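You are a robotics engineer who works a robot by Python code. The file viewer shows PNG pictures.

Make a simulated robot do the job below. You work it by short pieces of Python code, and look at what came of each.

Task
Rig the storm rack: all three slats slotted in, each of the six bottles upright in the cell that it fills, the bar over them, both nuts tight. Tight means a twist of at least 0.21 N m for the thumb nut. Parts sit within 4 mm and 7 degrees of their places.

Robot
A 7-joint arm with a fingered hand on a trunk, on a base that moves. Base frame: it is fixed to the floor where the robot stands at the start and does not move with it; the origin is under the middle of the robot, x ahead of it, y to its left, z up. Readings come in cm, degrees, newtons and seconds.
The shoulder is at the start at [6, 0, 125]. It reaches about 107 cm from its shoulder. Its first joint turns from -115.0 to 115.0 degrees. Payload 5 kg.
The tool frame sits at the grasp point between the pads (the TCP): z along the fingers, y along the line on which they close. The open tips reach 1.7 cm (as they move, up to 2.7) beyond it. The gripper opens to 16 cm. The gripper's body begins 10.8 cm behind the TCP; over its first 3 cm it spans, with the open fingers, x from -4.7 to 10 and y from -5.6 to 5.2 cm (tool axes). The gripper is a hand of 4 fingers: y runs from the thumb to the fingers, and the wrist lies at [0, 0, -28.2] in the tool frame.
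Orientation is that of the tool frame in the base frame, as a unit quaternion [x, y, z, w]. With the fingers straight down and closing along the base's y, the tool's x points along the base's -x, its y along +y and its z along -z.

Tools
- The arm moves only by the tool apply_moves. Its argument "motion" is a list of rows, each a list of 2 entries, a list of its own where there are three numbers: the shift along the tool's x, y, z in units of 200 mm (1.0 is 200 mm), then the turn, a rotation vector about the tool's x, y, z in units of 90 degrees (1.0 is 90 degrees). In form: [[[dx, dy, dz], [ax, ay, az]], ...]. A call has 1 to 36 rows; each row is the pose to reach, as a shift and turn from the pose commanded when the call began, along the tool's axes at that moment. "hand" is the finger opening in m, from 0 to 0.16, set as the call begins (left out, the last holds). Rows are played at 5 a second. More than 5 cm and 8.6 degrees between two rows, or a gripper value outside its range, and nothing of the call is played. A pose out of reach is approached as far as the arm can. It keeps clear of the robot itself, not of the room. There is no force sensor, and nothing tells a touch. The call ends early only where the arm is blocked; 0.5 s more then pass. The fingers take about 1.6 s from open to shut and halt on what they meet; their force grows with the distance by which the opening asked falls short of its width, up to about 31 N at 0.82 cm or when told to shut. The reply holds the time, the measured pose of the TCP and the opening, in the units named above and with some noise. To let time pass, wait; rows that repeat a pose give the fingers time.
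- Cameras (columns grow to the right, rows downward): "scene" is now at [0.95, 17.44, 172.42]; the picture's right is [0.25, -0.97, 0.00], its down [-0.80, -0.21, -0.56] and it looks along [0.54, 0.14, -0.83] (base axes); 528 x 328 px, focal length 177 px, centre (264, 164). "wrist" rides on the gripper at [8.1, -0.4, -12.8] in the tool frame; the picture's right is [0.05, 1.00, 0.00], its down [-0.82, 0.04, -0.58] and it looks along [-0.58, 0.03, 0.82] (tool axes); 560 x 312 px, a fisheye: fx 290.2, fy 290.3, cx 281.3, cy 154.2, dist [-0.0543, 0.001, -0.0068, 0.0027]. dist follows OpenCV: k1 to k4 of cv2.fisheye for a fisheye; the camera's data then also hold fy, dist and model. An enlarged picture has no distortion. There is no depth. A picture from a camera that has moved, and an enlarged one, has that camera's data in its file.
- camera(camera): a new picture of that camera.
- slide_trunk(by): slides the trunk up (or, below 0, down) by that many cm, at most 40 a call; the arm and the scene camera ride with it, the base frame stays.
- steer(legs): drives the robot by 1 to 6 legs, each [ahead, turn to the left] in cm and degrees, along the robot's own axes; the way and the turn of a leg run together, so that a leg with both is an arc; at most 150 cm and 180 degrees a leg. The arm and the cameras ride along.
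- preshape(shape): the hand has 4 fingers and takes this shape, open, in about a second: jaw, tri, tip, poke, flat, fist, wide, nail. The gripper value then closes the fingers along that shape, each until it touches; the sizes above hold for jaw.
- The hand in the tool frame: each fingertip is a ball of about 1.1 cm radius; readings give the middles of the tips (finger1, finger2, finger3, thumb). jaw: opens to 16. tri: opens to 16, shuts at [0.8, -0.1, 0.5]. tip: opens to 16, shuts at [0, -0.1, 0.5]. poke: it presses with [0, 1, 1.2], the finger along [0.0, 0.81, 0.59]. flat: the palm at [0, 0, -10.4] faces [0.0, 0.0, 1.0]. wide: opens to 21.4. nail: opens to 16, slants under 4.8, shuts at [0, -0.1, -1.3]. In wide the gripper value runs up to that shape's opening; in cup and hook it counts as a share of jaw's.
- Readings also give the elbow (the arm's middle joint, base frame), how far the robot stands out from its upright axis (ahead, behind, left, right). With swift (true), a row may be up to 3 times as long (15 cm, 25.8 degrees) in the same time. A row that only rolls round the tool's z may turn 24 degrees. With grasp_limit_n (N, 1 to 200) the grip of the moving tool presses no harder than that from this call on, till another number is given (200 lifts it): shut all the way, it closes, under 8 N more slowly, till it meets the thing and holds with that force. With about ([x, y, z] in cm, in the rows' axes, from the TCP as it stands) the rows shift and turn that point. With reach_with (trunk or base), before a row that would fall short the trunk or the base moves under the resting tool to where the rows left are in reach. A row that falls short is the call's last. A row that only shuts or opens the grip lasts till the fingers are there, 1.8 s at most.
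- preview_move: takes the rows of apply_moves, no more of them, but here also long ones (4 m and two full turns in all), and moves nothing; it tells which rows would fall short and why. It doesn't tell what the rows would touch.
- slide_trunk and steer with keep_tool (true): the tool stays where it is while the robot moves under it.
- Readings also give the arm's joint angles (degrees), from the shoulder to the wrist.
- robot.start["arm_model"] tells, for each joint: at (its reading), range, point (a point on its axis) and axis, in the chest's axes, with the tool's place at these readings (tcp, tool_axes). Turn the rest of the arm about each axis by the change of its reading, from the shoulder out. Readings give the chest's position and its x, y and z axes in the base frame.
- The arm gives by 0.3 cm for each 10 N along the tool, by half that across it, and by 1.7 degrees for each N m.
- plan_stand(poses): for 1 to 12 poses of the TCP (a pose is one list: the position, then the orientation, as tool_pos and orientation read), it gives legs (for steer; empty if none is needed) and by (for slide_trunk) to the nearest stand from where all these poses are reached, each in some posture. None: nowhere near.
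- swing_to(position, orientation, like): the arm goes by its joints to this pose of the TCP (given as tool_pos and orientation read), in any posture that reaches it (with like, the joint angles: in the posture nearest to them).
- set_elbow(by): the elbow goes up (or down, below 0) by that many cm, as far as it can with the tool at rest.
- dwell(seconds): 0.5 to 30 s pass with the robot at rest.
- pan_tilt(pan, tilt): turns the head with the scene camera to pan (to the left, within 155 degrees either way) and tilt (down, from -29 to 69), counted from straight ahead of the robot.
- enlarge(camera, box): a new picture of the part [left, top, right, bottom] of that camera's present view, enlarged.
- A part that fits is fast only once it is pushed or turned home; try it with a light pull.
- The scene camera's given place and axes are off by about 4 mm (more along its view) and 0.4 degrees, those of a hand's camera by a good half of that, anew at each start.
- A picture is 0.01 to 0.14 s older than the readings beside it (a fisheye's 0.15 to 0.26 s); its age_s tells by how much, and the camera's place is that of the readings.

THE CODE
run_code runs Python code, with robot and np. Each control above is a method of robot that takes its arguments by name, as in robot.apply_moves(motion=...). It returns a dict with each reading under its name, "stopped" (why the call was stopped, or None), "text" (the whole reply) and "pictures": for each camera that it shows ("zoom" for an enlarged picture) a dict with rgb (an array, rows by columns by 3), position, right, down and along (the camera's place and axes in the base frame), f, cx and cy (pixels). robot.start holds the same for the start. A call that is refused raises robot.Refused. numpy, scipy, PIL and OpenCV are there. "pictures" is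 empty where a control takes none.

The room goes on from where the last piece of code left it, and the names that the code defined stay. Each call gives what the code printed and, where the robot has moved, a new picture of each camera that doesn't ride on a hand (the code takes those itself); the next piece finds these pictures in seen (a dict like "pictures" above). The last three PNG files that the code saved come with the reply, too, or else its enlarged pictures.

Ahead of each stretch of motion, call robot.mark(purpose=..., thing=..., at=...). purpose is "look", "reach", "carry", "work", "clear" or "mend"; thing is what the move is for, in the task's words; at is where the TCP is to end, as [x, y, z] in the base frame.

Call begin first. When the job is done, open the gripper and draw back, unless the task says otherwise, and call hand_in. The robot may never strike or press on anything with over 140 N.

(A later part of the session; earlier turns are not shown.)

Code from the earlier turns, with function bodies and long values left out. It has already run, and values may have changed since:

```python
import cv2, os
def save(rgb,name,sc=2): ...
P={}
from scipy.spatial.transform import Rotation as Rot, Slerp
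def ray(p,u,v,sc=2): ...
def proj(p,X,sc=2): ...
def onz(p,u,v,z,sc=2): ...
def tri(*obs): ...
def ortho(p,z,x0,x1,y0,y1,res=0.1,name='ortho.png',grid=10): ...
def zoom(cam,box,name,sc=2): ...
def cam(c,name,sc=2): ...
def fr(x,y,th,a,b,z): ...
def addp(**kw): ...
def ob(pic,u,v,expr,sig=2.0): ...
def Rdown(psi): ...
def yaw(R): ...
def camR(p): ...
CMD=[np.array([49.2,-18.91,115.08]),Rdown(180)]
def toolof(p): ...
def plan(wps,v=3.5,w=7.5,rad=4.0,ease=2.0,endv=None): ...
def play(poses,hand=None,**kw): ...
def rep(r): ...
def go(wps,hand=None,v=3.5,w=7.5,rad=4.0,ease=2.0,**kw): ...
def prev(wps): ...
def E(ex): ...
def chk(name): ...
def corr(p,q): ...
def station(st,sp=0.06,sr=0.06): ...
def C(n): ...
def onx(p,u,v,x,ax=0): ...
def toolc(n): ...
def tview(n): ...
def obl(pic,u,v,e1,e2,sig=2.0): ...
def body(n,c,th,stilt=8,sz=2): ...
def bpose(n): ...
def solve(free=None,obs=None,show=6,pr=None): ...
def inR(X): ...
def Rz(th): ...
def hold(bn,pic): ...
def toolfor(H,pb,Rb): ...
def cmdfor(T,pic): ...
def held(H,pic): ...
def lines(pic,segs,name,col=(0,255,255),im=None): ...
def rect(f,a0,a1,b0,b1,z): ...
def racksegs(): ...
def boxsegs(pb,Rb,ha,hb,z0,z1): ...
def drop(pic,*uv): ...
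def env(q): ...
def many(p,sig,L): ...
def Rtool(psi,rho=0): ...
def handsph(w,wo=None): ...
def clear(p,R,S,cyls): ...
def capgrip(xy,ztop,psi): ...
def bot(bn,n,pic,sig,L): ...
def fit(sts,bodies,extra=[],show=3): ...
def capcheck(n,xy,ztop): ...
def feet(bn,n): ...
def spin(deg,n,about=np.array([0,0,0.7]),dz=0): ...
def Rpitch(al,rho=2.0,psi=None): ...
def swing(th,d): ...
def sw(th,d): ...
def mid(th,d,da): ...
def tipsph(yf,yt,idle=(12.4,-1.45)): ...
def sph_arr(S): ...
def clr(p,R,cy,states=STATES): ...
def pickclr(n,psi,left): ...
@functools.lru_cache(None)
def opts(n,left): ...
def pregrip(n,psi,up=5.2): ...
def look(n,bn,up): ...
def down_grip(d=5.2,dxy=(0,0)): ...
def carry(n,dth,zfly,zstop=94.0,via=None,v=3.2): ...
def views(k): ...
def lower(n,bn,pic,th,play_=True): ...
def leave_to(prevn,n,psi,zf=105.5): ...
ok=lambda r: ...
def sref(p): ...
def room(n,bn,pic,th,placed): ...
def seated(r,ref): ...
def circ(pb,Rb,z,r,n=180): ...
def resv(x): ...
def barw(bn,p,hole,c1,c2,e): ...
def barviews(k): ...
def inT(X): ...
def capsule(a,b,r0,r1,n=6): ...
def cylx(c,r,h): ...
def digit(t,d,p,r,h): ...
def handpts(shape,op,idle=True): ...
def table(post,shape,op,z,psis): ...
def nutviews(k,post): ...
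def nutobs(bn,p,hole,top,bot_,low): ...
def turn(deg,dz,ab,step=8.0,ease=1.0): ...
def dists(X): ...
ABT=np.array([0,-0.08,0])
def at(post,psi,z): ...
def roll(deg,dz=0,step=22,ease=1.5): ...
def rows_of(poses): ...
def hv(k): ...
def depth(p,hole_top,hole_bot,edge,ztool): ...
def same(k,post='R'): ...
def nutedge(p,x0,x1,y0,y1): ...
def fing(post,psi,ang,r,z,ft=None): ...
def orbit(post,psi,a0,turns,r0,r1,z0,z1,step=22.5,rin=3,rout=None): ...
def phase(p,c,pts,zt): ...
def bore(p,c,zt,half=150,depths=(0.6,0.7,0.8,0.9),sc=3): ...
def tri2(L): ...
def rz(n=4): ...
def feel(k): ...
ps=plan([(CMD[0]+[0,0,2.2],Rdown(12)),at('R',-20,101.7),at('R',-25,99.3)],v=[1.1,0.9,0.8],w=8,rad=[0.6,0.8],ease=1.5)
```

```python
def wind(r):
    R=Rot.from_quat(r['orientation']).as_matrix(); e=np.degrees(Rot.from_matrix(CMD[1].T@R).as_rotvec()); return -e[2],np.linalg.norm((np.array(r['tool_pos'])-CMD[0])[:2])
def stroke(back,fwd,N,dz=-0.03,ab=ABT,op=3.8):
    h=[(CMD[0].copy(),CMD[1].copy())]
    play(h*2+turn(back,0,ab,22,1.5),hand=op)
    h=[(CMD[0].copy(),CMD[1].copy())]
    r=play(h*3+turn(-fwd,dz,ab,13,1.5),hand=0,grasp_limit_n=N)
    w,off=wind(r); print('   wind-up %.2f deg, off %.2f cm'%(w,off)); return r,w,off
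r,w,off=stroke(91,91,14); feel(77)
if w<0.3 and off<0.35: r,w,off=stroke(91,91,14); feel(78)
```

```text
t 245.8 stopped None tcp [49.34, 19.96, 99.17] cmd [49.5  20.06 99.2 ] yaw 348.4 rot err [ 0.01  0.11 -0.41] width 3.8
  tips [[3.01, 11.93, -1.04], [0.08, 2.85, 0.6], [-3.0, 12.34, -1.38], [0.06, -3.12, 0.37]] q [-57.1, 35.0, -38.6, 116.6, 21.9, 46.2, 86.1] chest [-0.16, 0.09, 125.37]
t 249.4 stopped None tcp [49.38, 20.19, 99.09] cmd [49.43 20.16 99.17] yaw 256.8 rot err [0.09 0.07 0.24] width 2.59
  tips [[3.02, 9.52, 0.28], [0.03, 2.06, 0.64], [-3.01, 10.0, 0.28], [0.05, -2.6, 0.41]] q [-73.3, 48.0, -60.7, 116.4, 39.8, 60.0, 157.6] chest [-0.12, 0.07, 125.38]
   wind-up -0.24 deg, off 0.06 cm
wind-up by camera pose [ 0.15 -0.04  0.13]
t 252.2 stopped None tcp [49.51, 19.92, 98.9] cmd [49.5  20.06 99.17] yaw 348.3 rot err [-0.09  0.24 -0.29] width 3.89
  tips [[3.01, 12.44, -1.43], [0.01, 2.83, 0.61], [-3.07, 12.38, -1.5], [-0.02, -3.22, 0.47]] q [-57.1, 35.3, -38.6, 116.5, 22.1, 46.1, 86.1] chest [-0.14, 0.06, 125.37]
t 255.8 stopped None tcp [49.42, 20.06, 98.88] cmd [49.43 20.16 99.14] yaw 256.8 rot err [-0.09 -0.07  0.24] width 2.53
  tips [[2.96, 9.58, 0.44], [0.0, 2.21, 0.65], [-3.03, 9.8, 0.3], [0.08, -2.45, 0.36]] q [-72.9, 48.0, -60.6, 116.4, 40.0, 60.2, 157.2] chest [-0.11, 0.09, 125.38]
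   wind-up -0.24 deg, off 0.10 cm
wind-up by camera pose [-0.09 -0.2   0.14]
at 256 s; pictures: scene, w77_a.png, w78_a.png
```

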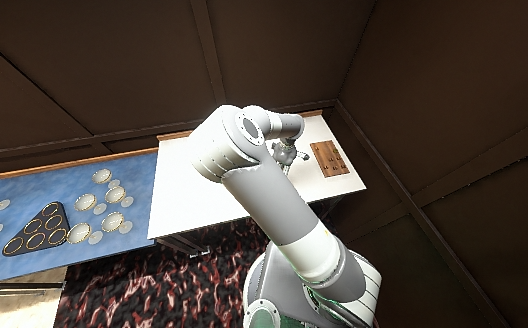

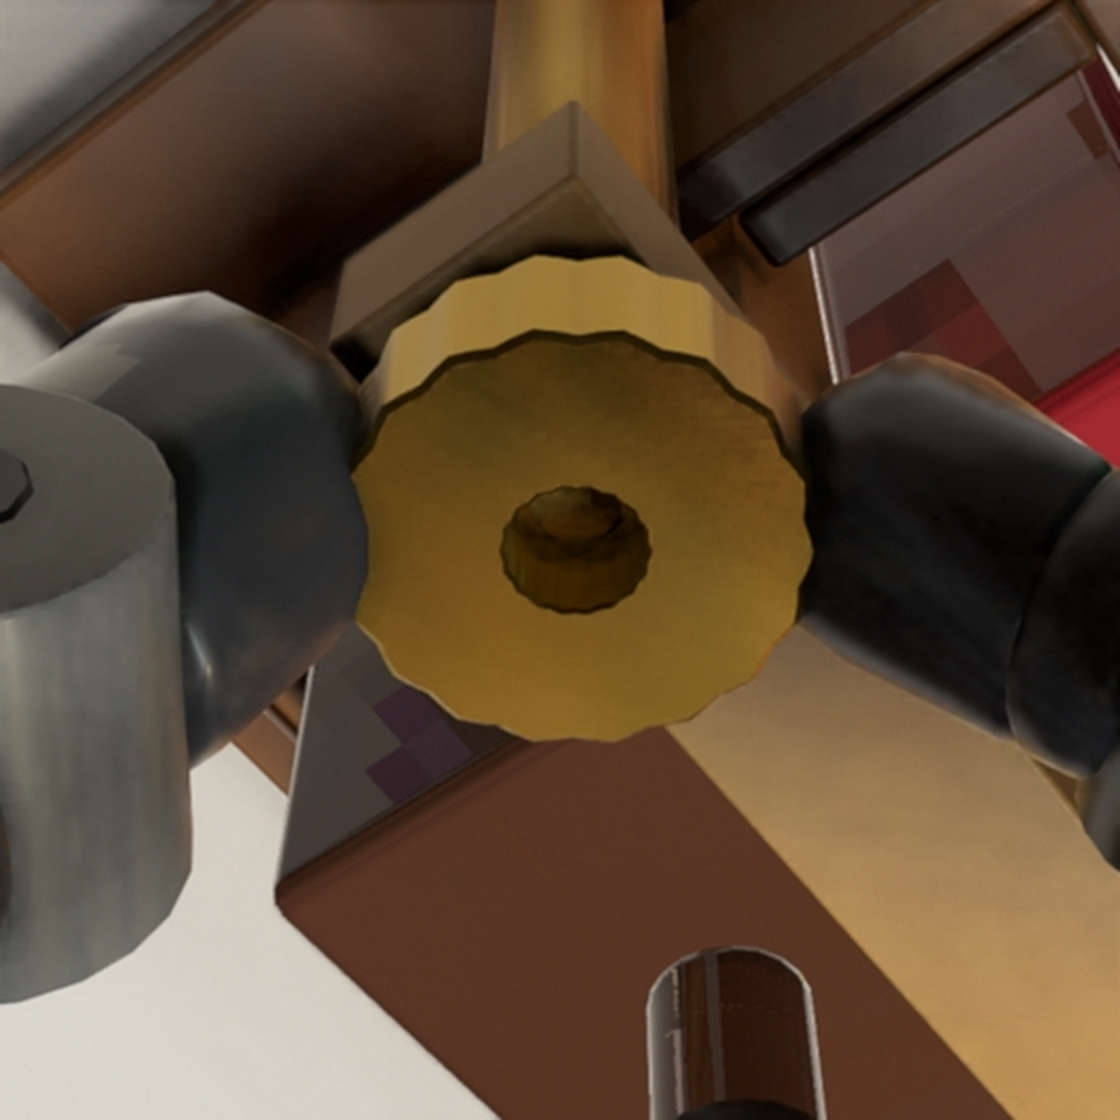

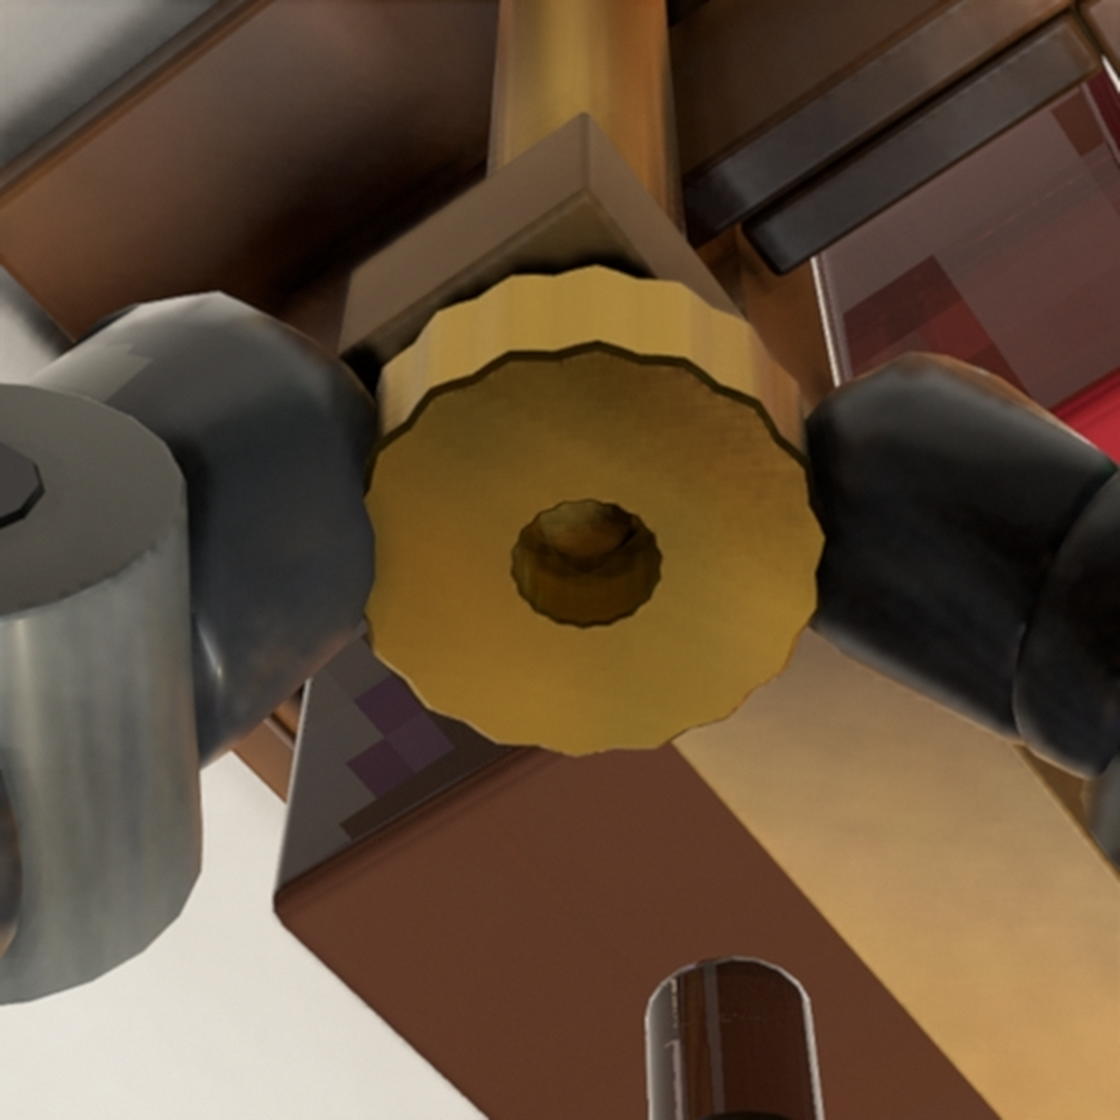

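```python
for k in(79,80,81):
    r,w,off=stroke(91,91,14); feel(k)
    if w>0.05 or off>0.3: break
```

```text
t 258.8 stopped None tcp [49.53, 20.11, 98.87] cmd [49.5  20.06 99.14] yaw 348.1 rot err [ 0.24  0.09 -0.07] width 3.75
  tips [[2.92, 12.42, -1.46], [0.02, 2.82, 0.56], [-2.96, 12.54, -1.51], [0.0, -3.19, 0.4]] q [-56.8, 35.5, -38.3, 116.2, 22.5, 46.2, 86.0] chest [-0.13, 0.09, 125.37]
t 262.2 stopped None tcp [49.36, 20.13, 98.71] cmd [49.43 20.16 99.11] yaw 256.5 rot err [ 0.07 -0.09  0.49] width 2.46
  tips [[3.0, 9.46, 0.46], [-0.02, 2.17, 0.62], [-2.99, 9.43, 0.33], [0.01, -2.47, 0.34]] q [-73.2, 48.1, -60.6, 116.4, 40.1, 59.9, 157.7] chest [-0.08, 0.06, 125.37]
   wind-up -0.49 deg, off 0.08 cm
wind-up by camera pose [ 0.07 -0.12  0.39]
t 265.1 stopped None tcp [49.48, 20.09, 98.95] cmd [49.5  20.06 99.11] yaw 348.4 rot err [-0.09  0.24 -0.41] width 3.76
  tips [[3.07, 12.46, -1.42], [-0.01, 2.92, 0.57], [-2.96, 12.42, -1.61], [-0.05, -3.17, 0.39]] q [-57.2, 35.3, -38.6, 116.4, 22.0, 46.2, 86.3] chest [-0.14, 0.07, 125.37]
t 268.4 stopped None tcp [49.35, 20.11, 98.93] cmd [49.43 20.16 99.08] yaw 257.1 rot err [-0.02 -0.16 -0.09] width 2.49
  tips [[3.05, 9.52, 0.53], [0.05, 2.06, 0.58], [-2.98, 9.46, 0.4], [0.02, -2.56, 0.41]] q [-73.0, 48.0, -60.5, 116.4, 40.0, 59.9, 157.2] chest [-0.12, 0.08, 125.37]
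   wind-up 0.09 deg, off 0.10 cm
wind-up by camera pose [ 0.07 -0.23 -0.04]
at 268 s; pictures: scene, w79_a.png, w80_a.png
```

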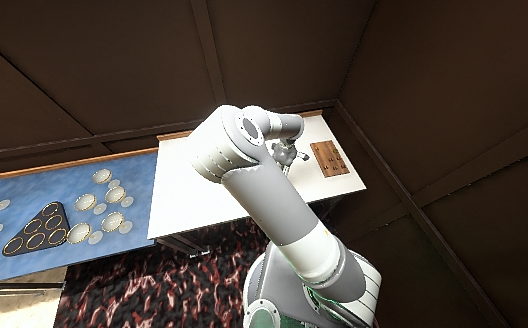

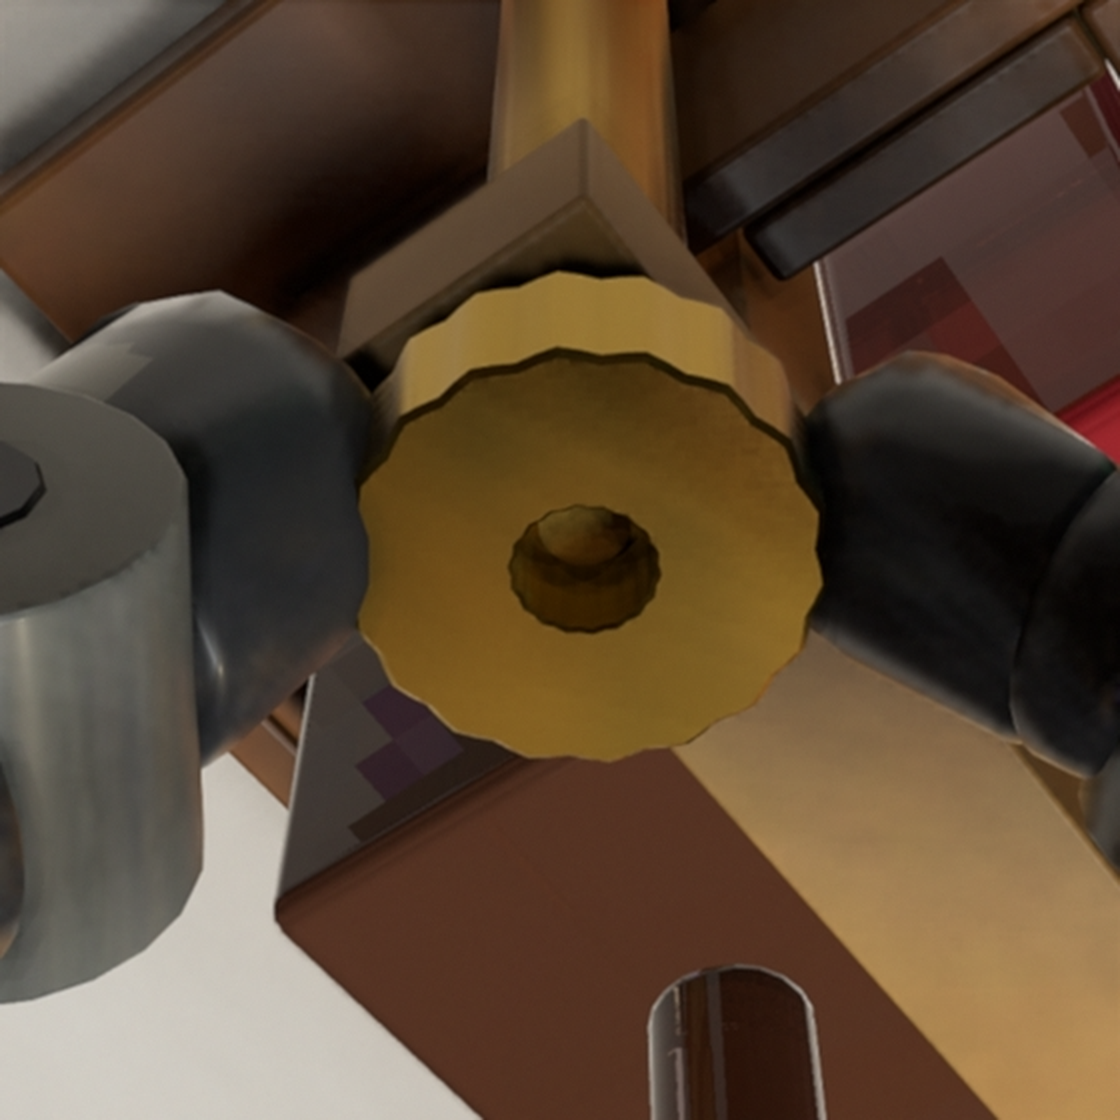

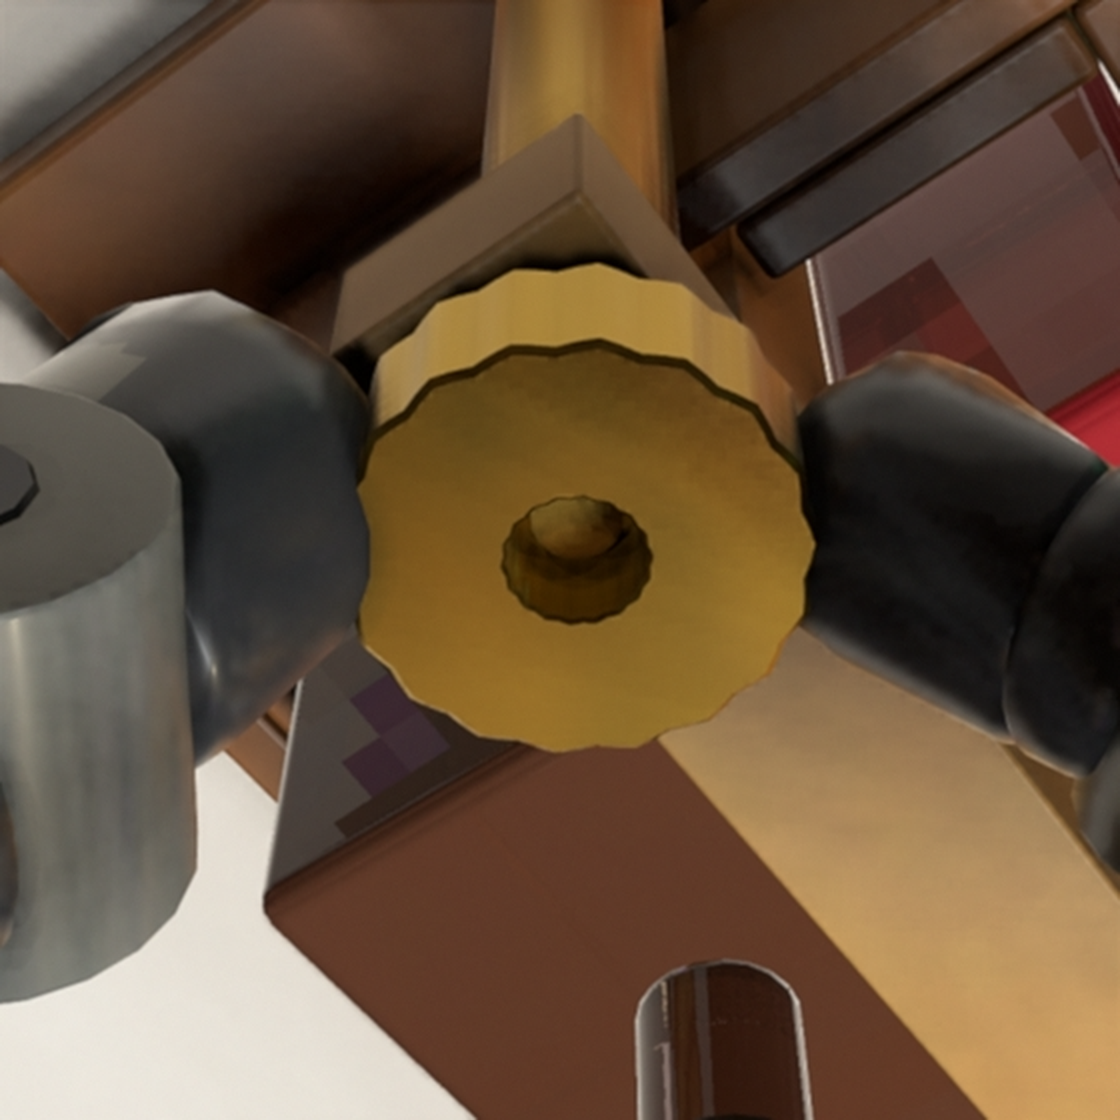

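```python
print(depth('w80_a',(577,495),(577,623),(577,558),-0.1))
def nutphase(p,zt=-0.1,c=(0.0,-0.1)):
    """flute phase (deg, clockwise, in the hand) from the near arc of the top face"""
    t=tview(p); g=cv2.GaussianBlur(P[p]['rgb'].astype(np.float32),(0,0),0.6); a=np.radians(np.arange(128,232,0.5)); rr=np.arange(1.2,1.85,0.004); c=np.array(c,float)
    for it in range(3):
        X=np.stack([c[0]+rr[None]*np.cos(a)[:,None],c[1]+rr[None]*np.sin(a)[:,None],zt+0*a[:,None]*rr[None]],-1)
        uv=(proj(t,X.reshape(-1,3))/2-0.5).astype(np.float32).reshape(len(a),len(rr),2); s=cv2.remap(g,uv[...,0],uv[...,1],cv2.INTER_CUBIC)
        G=np.linalg.norm(np.gradient(s,axis=1),axis=2); e=rr[G.argmax(1)]
        A=np.stack([np.cos(a),np.sin(a),np.cos(18*a),np.sin(18*a)],1); w=np.ones(len(a))
        for j in range(6): x=np.linalg.lstsq(A*w[:,None],(e-1.49)*w,rcond=None)[0]; w=1/(1+((A@x-e+1.49)/0.02)**2)
        c=c+x[:2]
    return round(float(np.degrees(np.arctan2(x[3],x[2]))/18%20),1),c.round(2),round(float(np.hypot(x[2],x[3])),3)
for k in range(74,81): print(k,nutphase('w%d_a'%k))
def stroke(back,fwd,N,dz=-0.03,ab=ABT,op=3.8):
    h=[(CMD[0].copy(),CMD[1].copy())]
    play(h*2+turn(back,0,ab,22,1.5),hand=op)
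    h=[(CMD[0].copy(),CMD[1].copy())]
    r=play(h*3+turn(-fwd,dz,ab,14,3.0),hand=0,grasp_limit_n=N)
    w,off=wind(r); print('   wind-up %.2f deg, off %.2f cm'%(w,off)); return r,w,off
r,w,off=stroke(90,90,14); feel(81); print(nutphase('w81_a'))
```

```text
(array([ 0. , -0.1, -0.1]), np.float64(0.5073883812920602))
74 (14.6, array([-0.02, -0.05]), 0.023)
75 (14.6, array([ 0.03, -0.06]), 0.024)
76 (14.8, array([ 0.02, -0.06]), 0.025)
77 (7.9, array([ 0.08, -0.11]), 0.025)
78 (19.6, array([-0.02, -0.04]), 0.023)
79 (11.0, array([-0.07, -0.05]), 0.026)
80 (2.4, array([ 0.01, -0.1 ]), 0.023)
t 271.3 stopped None tcp [49.5, 20.09, 98.95] cmd [49.49 20.06 99.08] yaw 347.3 rot err [ 0.35  0.07 -0.26] width 3.65
  tips [[3.03, 12.48, -1.54], [0.0, 2.93, 0.53], [-3.05, 12.39, -1.46], [-0.03, -3.16, 0.42]] q [-56.9, 35.4, -38.5, 116.3, 22.7, 46.2, 86.7] chest [-0.12, 0.05, 125.37]
t 274.9 stopped None tcp [49.55, 20.16, 98.86] cmd [49.43 20.16 99.05] yaw 256.8 rot err [-0.07  0.09  0.24] width 2.36
  tips [[2.93, 9.46, 0.38], [-0.04, 2.12, 0.62], [-3.02, 9.48, 0.52], [0.09, -2.33, 0.47]] q [-72.8, 48.2, -60.4, 116.1, 39.7, 60.3, 157.6] chest [-0.1, 0.08, 125.37]
   wind-up -0.24 deg, off 0.12 cm
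wind-up by camera pose [-0.15 -0.02  0.18]
(12.1, array([-0.01, -0.  ]), 0.026)
at 275 s; pictures: scene, w81_a.png
```

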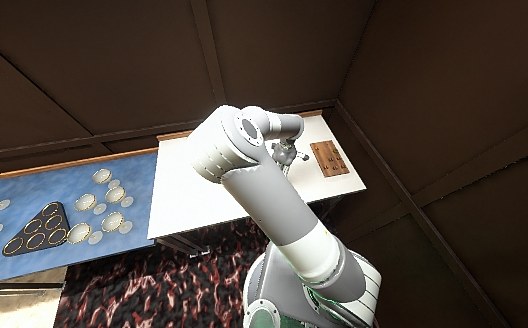

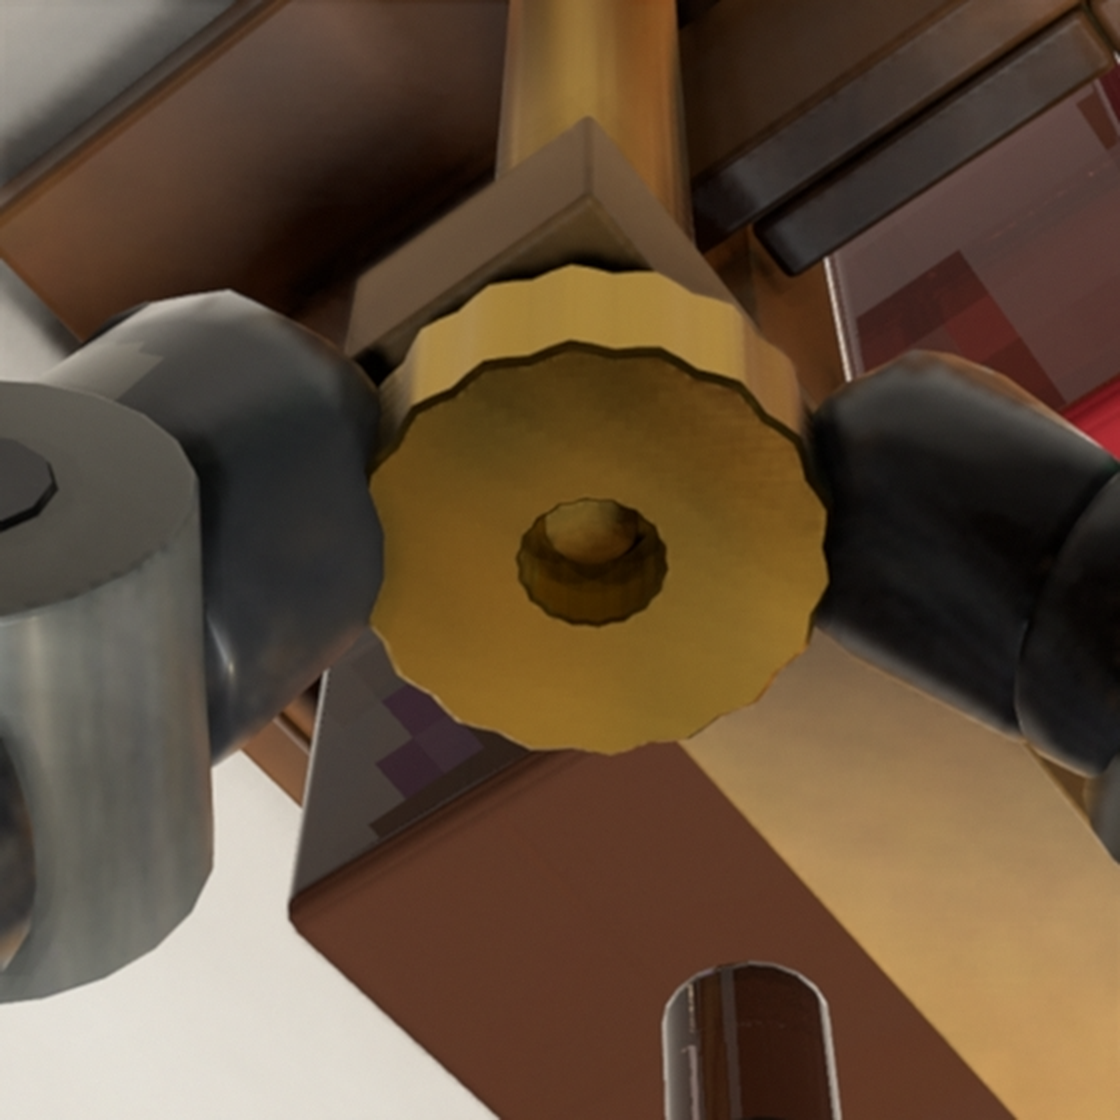

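```python
K=82; ph=nutphase('w81_a')[0]
for i in range(4):
    r,w,off=stroke(90,90,14); feel(K); p2=nutphase('w%d_a'%K); K+=1
    slip=(ph+90-p2[0]+10)%20-10; ph=p2[0]; print('   phase',p2,'slip %.1f'%slip)
    if abs(slip)>1.8 or w>0.25 or off>0.3: break
```

```text
t 277.8 stopped None tcp [49.46, 20.02, 98.91] cmd [49.49 20.06 99.05] yaw 347.0 rot err [ 0.14  0.21 -0.03] width 3.74
  tips [[3.05, 12.55, -1.5], [-0.07, 2.92, 0.65], [-3.03, 12.51, -1.45], [0.0, -3.19, 0.38]] q [-57.0, 35.3, -38.6, 116.5, 22.6, 46.1, 86.9] chest [-0.14, 0.04, 125.37]
t 281.3 stopped None tcp [49.42, 20.14, 98.88] cmd [49.43 20.16 99.02] yaw 256.9 rot err [ 0.07 -0.09  0.07] width 2.35
  tips [[2.94, 9.87, 0.38], [-0.04, 2.13, 0.59], [-2.98, 9.58, 0.52], [0.05, -2.51, 0.42]] q [-73.1, 47.9, -60.5, 116.5, 40.1, 59.7, 157.4] chest [-0.09, 0.08, 125.37]
   wind-up -0.07 deg, off 0.02 cm
wind-up by camera pose [ 0.14 -0.18  0.05]
   phase (2.6, array([ 0.06, -0.07]), 0.024) slip -0.5
t 284.1 stopped None tcp [49.44, 20.09, 98.73] cmd [49.49 20.06 99.02] yaw 347.0 rot err [-0.09  0.24 -0.03] width 3.8
  tips [[3.02, 12.18, -1.25], [0.0, 2.9, 0.58], [-2.96, 12.47, -1.5], [-0.06, -3.11, 0.35]] q [-57.3, 35.6, -38.7, 116.5, 22.5, 46.0, 87.2] chest [-0.13, 0.06, 125.37]
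t 287.5 stopped None tcp [49.53, 20.18, 98.68] cmd [49.43 20.16 98.99] yaw 256.8 rot err [-0.25 -0.05  0.24] width 2.51
  tips [[3.03, 9.91, 0.3], [0.01, 2.05, 0.64], [-3.03, 10.05, 0.3], [-0.06, -2.48, 0.42]] q [-72.9, 48.2, -60.4, 116.2, 40.0, 60.3, 157.4] chest [-0.12, 0.07, 125.37]
   wind-up -0.24 deg, off 0.10 cm
wind-up by camera pose [-0.11 -0.09  0.23]
   phase (12.0, array([ 0.02, -0.08]), 0.023) slip 0.6
t 290.2 stopped None tcp [49.4, 20.13, 98.7] cmd [49.49 20.06 98.99] yaw 347.3 rot err [ 0.01  0.11 -0.26] width 3.74
  tips [[2.98, 12.42, -1.45], [0.02, 2.9, 0.57], [-3.03, 12.39, -1.41], [0.04, -3.23, 0.37]] q [-57.0, 35.7, -38.6, 116.3, 22.6, 46.2, 86.9] chest [-0.11, 0.04, 125.37]
t 293.9 stopped None tcp [49.49, 20.18, 98.7] cmd [49.43 20.16 98.96] yaw 257.2 rot err [-0.07  0.09 -0.18] width 2.5
  tips [[2.94, 9.56, 0.48], [0.0, 2.17, 0.54], [-2.94, 9.49, 0.41], [0.03, -2.43, 0.4]] q [-72.9, 48.4, -60.3, 116.1, 39.9, 60.2, 157.2] chest [-0.1, 0.07, 125.38]
   wind-up 0.18 deg, off 0.06 cm
wind-up by camera pose [-0.13  0.15 -0.31]
   phase (19.1, array([ 0.01, -0.05]), 0.023) slip 2.9
at 294 s; pictures: scene, w82_a.png, w83_a.png, w84_a.png
```

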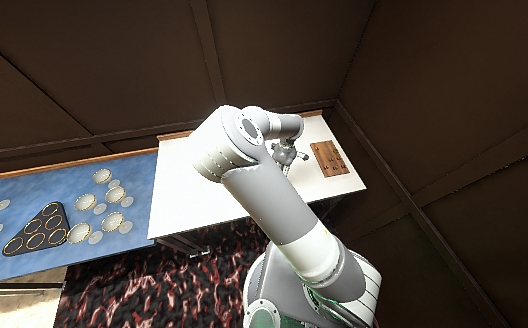

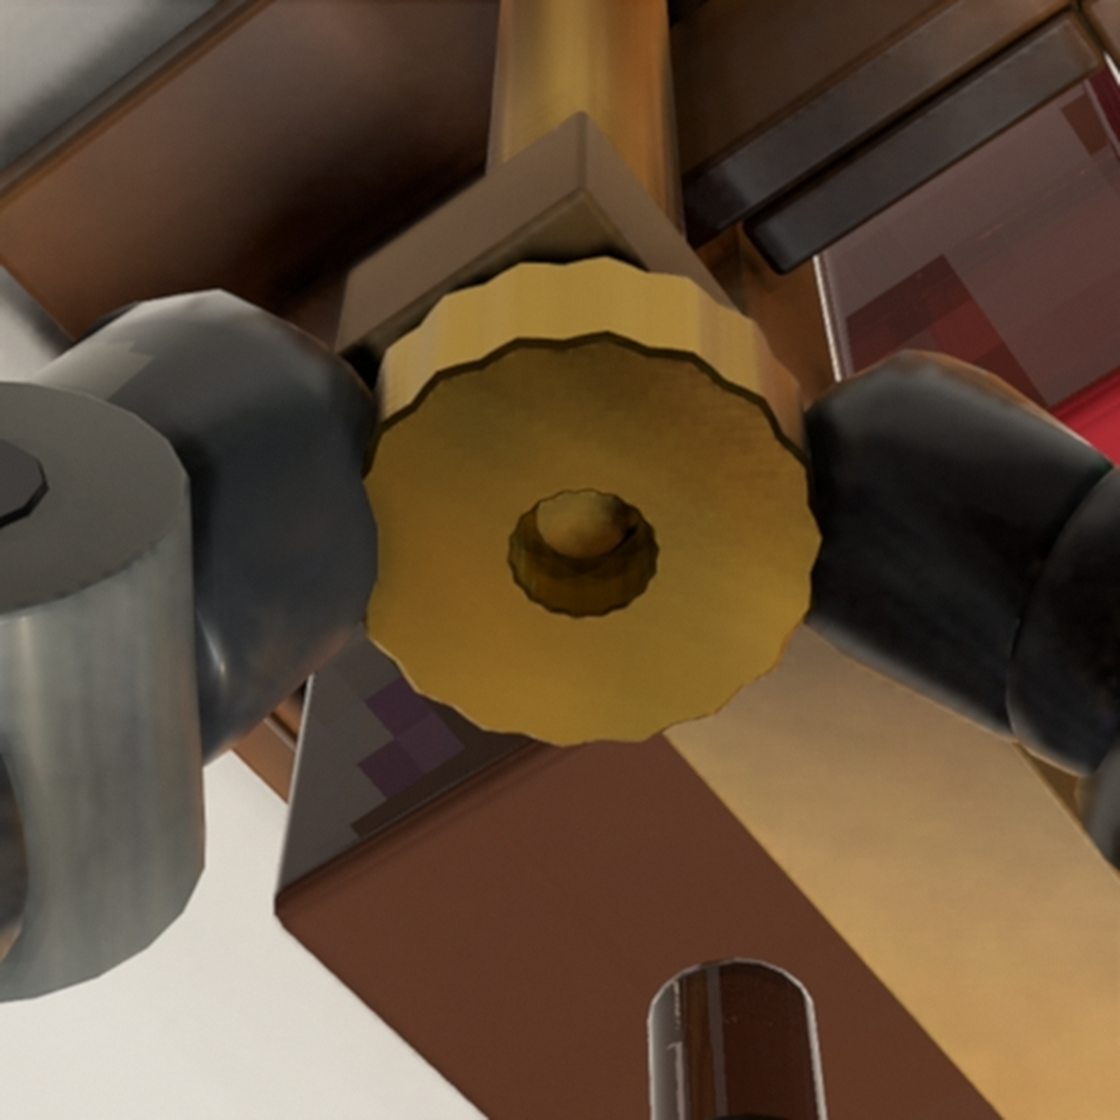

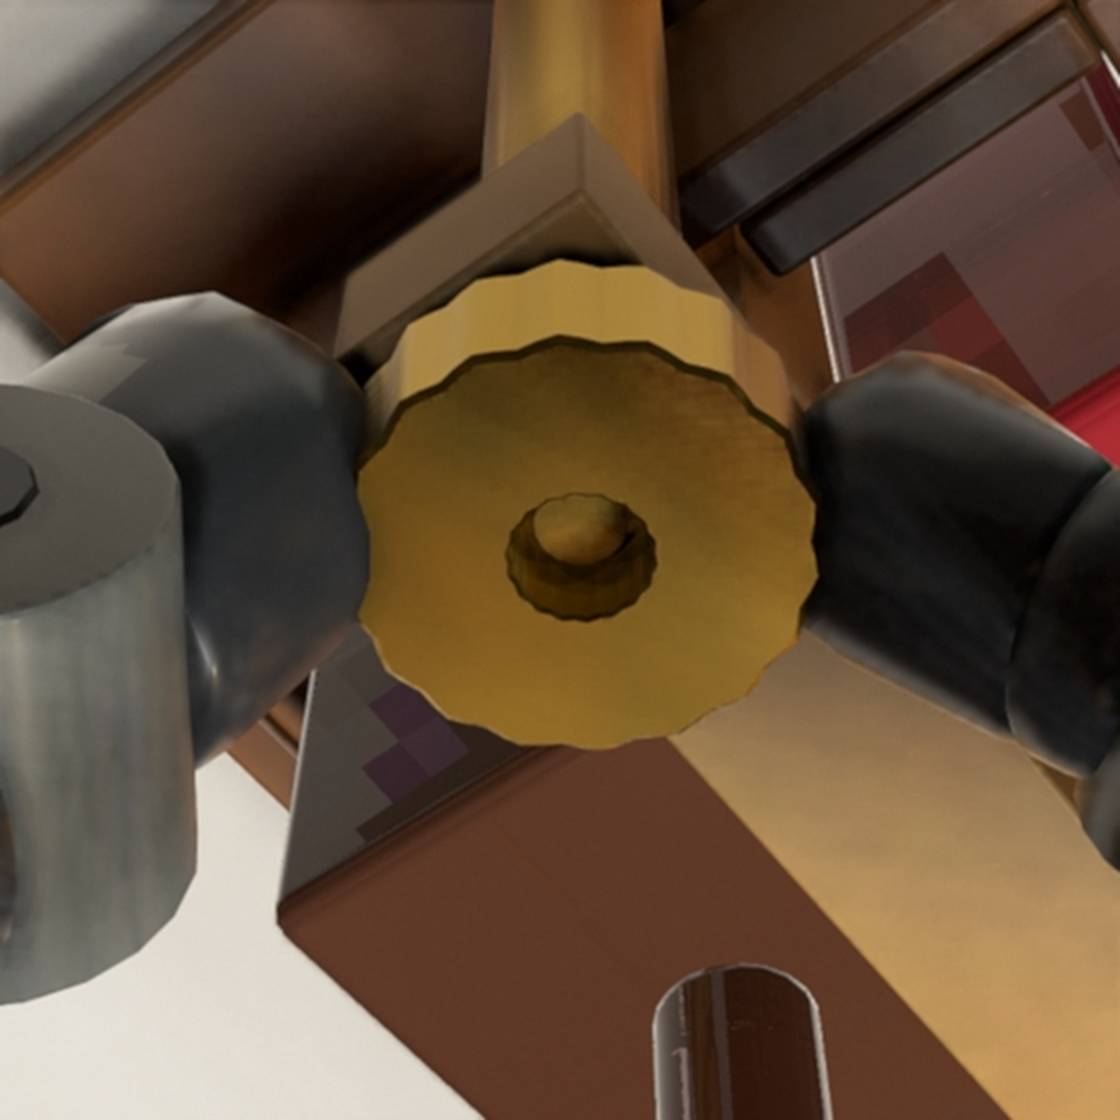

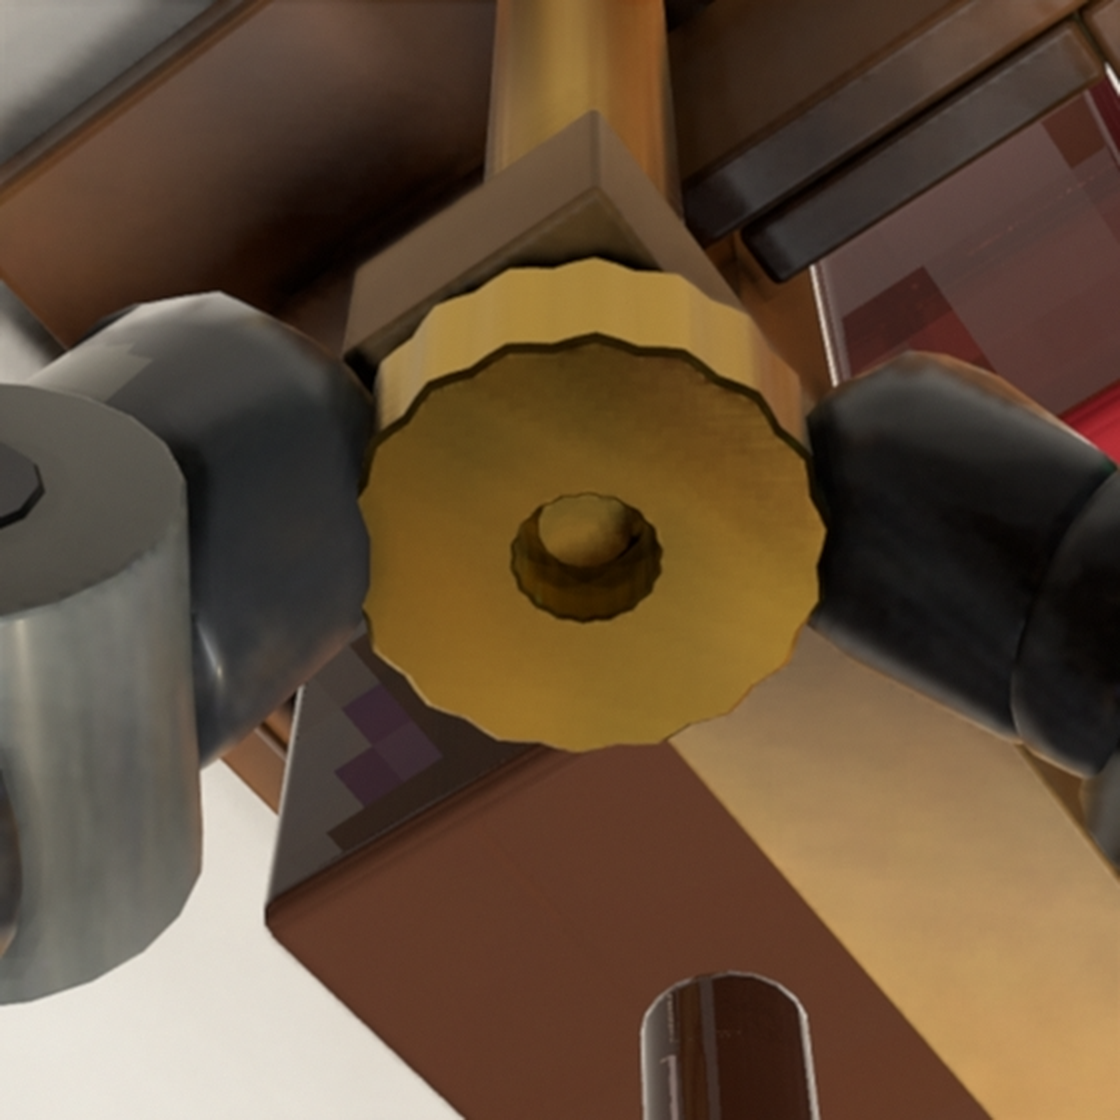

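```python
ps=turn(-9,0,ABT,3,1.5); r=play(ps+[ps[-1]]); print(wind(r)); feel(85); print(nutphase('w85_a'))
```

```text
t 295.2 stopped None tcp [49.32, 19.94, 98.85] cmd [49.44 20.17 98.96] yaw 248.7 rot err [ 0.09  0.48 -0.65] width 2.49
  tips [[2.94, 9.56, 0.48], [0.0, 2.17, 0.54], [-2.94, 9.49, 0.41], [0.03, -2.43, 0.4]] q [-75.9, 52.7, -65.2, 116.3, 43.0, 64.9, 161.1] chest [-0.15, 0.05, 125.38]
(np.float64(0.6512000242054623), np.float64(0.2569535133597042))
wind-up by camera pose [ 0.11  0.43 -0.85]
(14.4, array([-0.24, -0.03]), 0.023)
at 295 s; pictures: scene, w85_a.png
```

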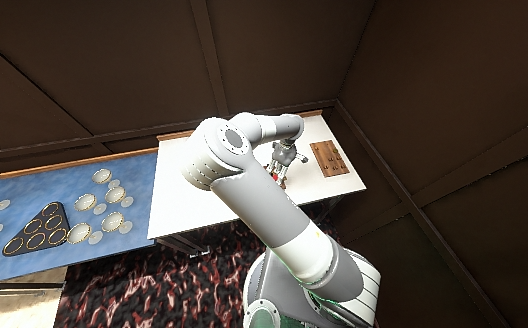

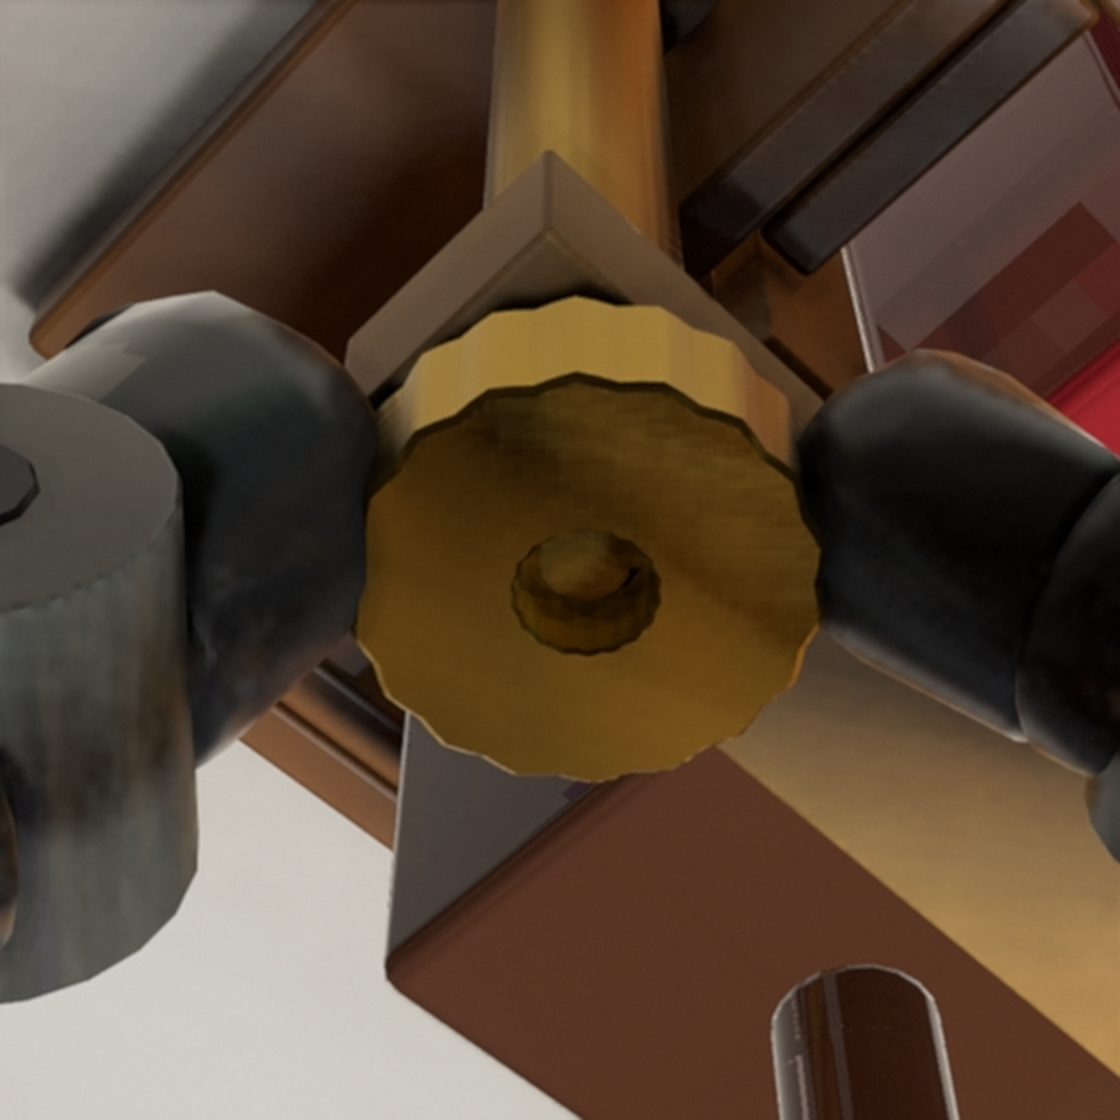

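```python
play([(CMD[0],CMD[1])],hand=3.8)
play(turn(61,0,ABT,22,1.5))
r=play([(CMD[0],CMD[1])],hand=0,grasp_limit_n=22); print(wind(r)); feel(86); print(nutphase('w86_a'))
ps=turn(-10,0,ABT,3,1.5); r=play(ps+[ps[-1]]); print(wind(r)); feel(87); print(nutphase('w87_a'))
```

```text
t 296.7 stopped None tcp [49.44, 20.2, 98.74] cmd [49.44 20.17 98.96] yaw 248.4 rot err [ 0.25  0.03 -0.4 ] width 3.74
  tips [[3.01, 12.43, -1.44], [0.0, 2.95, 0.76], [-3.03, 11.99, -1.09], [-0.01, -3.29, 0.43]] q [-76.0, 52.6, -65.3, 116.3, 43.6, 64.8, 161.4] chest [-0.13, 0.07, 125.38]
t 298.2 stopped None tcp [49.4, 20.17, 98.81] cmd [49.45 20.09 98.96] yaw 309.2 rot err [-0.    0.26 -0.18] width 3.74
  tips [[3.03, 12.4, -1.43], [0.0, 2.95, 0.76], [-3.01, 12.46, -1.48], [-0.01, -3.29, 0.43]] q [-67.3, 42.0, -52.0, 116.3, 33.4, 53.0, 113.2] chest [-0.13, 0.07, 125.38]
t 299.5 stopped None tcp [49.44, 20.11, 98.65] cmd [49.45 20.09 98.96] yaw 309.1 rot err [-0.    0.26 -0.07] width 2.43
  tips [[3.0, 11.26, -0.47], [0.04, 2.16, 0.56], [-3.04, 11.28, -0.51], [-0.06, -2.57, 0.39]] q [-67.2, 42.2, -52.0, 116.3, 33.5, 53.0, 113.3] chest [-0.11, 0.08, 125.38]
(np.float64(0.07330975411175035), np.float64(0.02382704136153583))
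wind-up by camera pose [-0.08  0.08 -0.23]
(14.8, array([-0.03, -0.02]), 0.023)
t 300.9 stopped None tcp [49.42, 20.12, 98.65] cmd [49.44 20.1  98.96] yaw 299.2 rot err [-0.21 -0.14 -0.23] width 2.44
  tips [[2.99, 9.49, 0.4], [0.04, 2.16, 0.56], [-2.97, 9.41, 0.54], [-0.06, -2.57, 0.39]] q [-68.6, 43.6, -54.2, 116.1, 35.1, 55.1, 120.8] chest [-0.09, 0.08, 125.38]
(np.float64(0.23152502557547167), np.float64(0.02973418458476474))
wind-up by camera pose [-0.2  -0.19 -0.33]
(11.9, array([-0.01, -0.02]), 0.023)
at 301 s; pictures: scene, w86_a.png, w87_a.png
```

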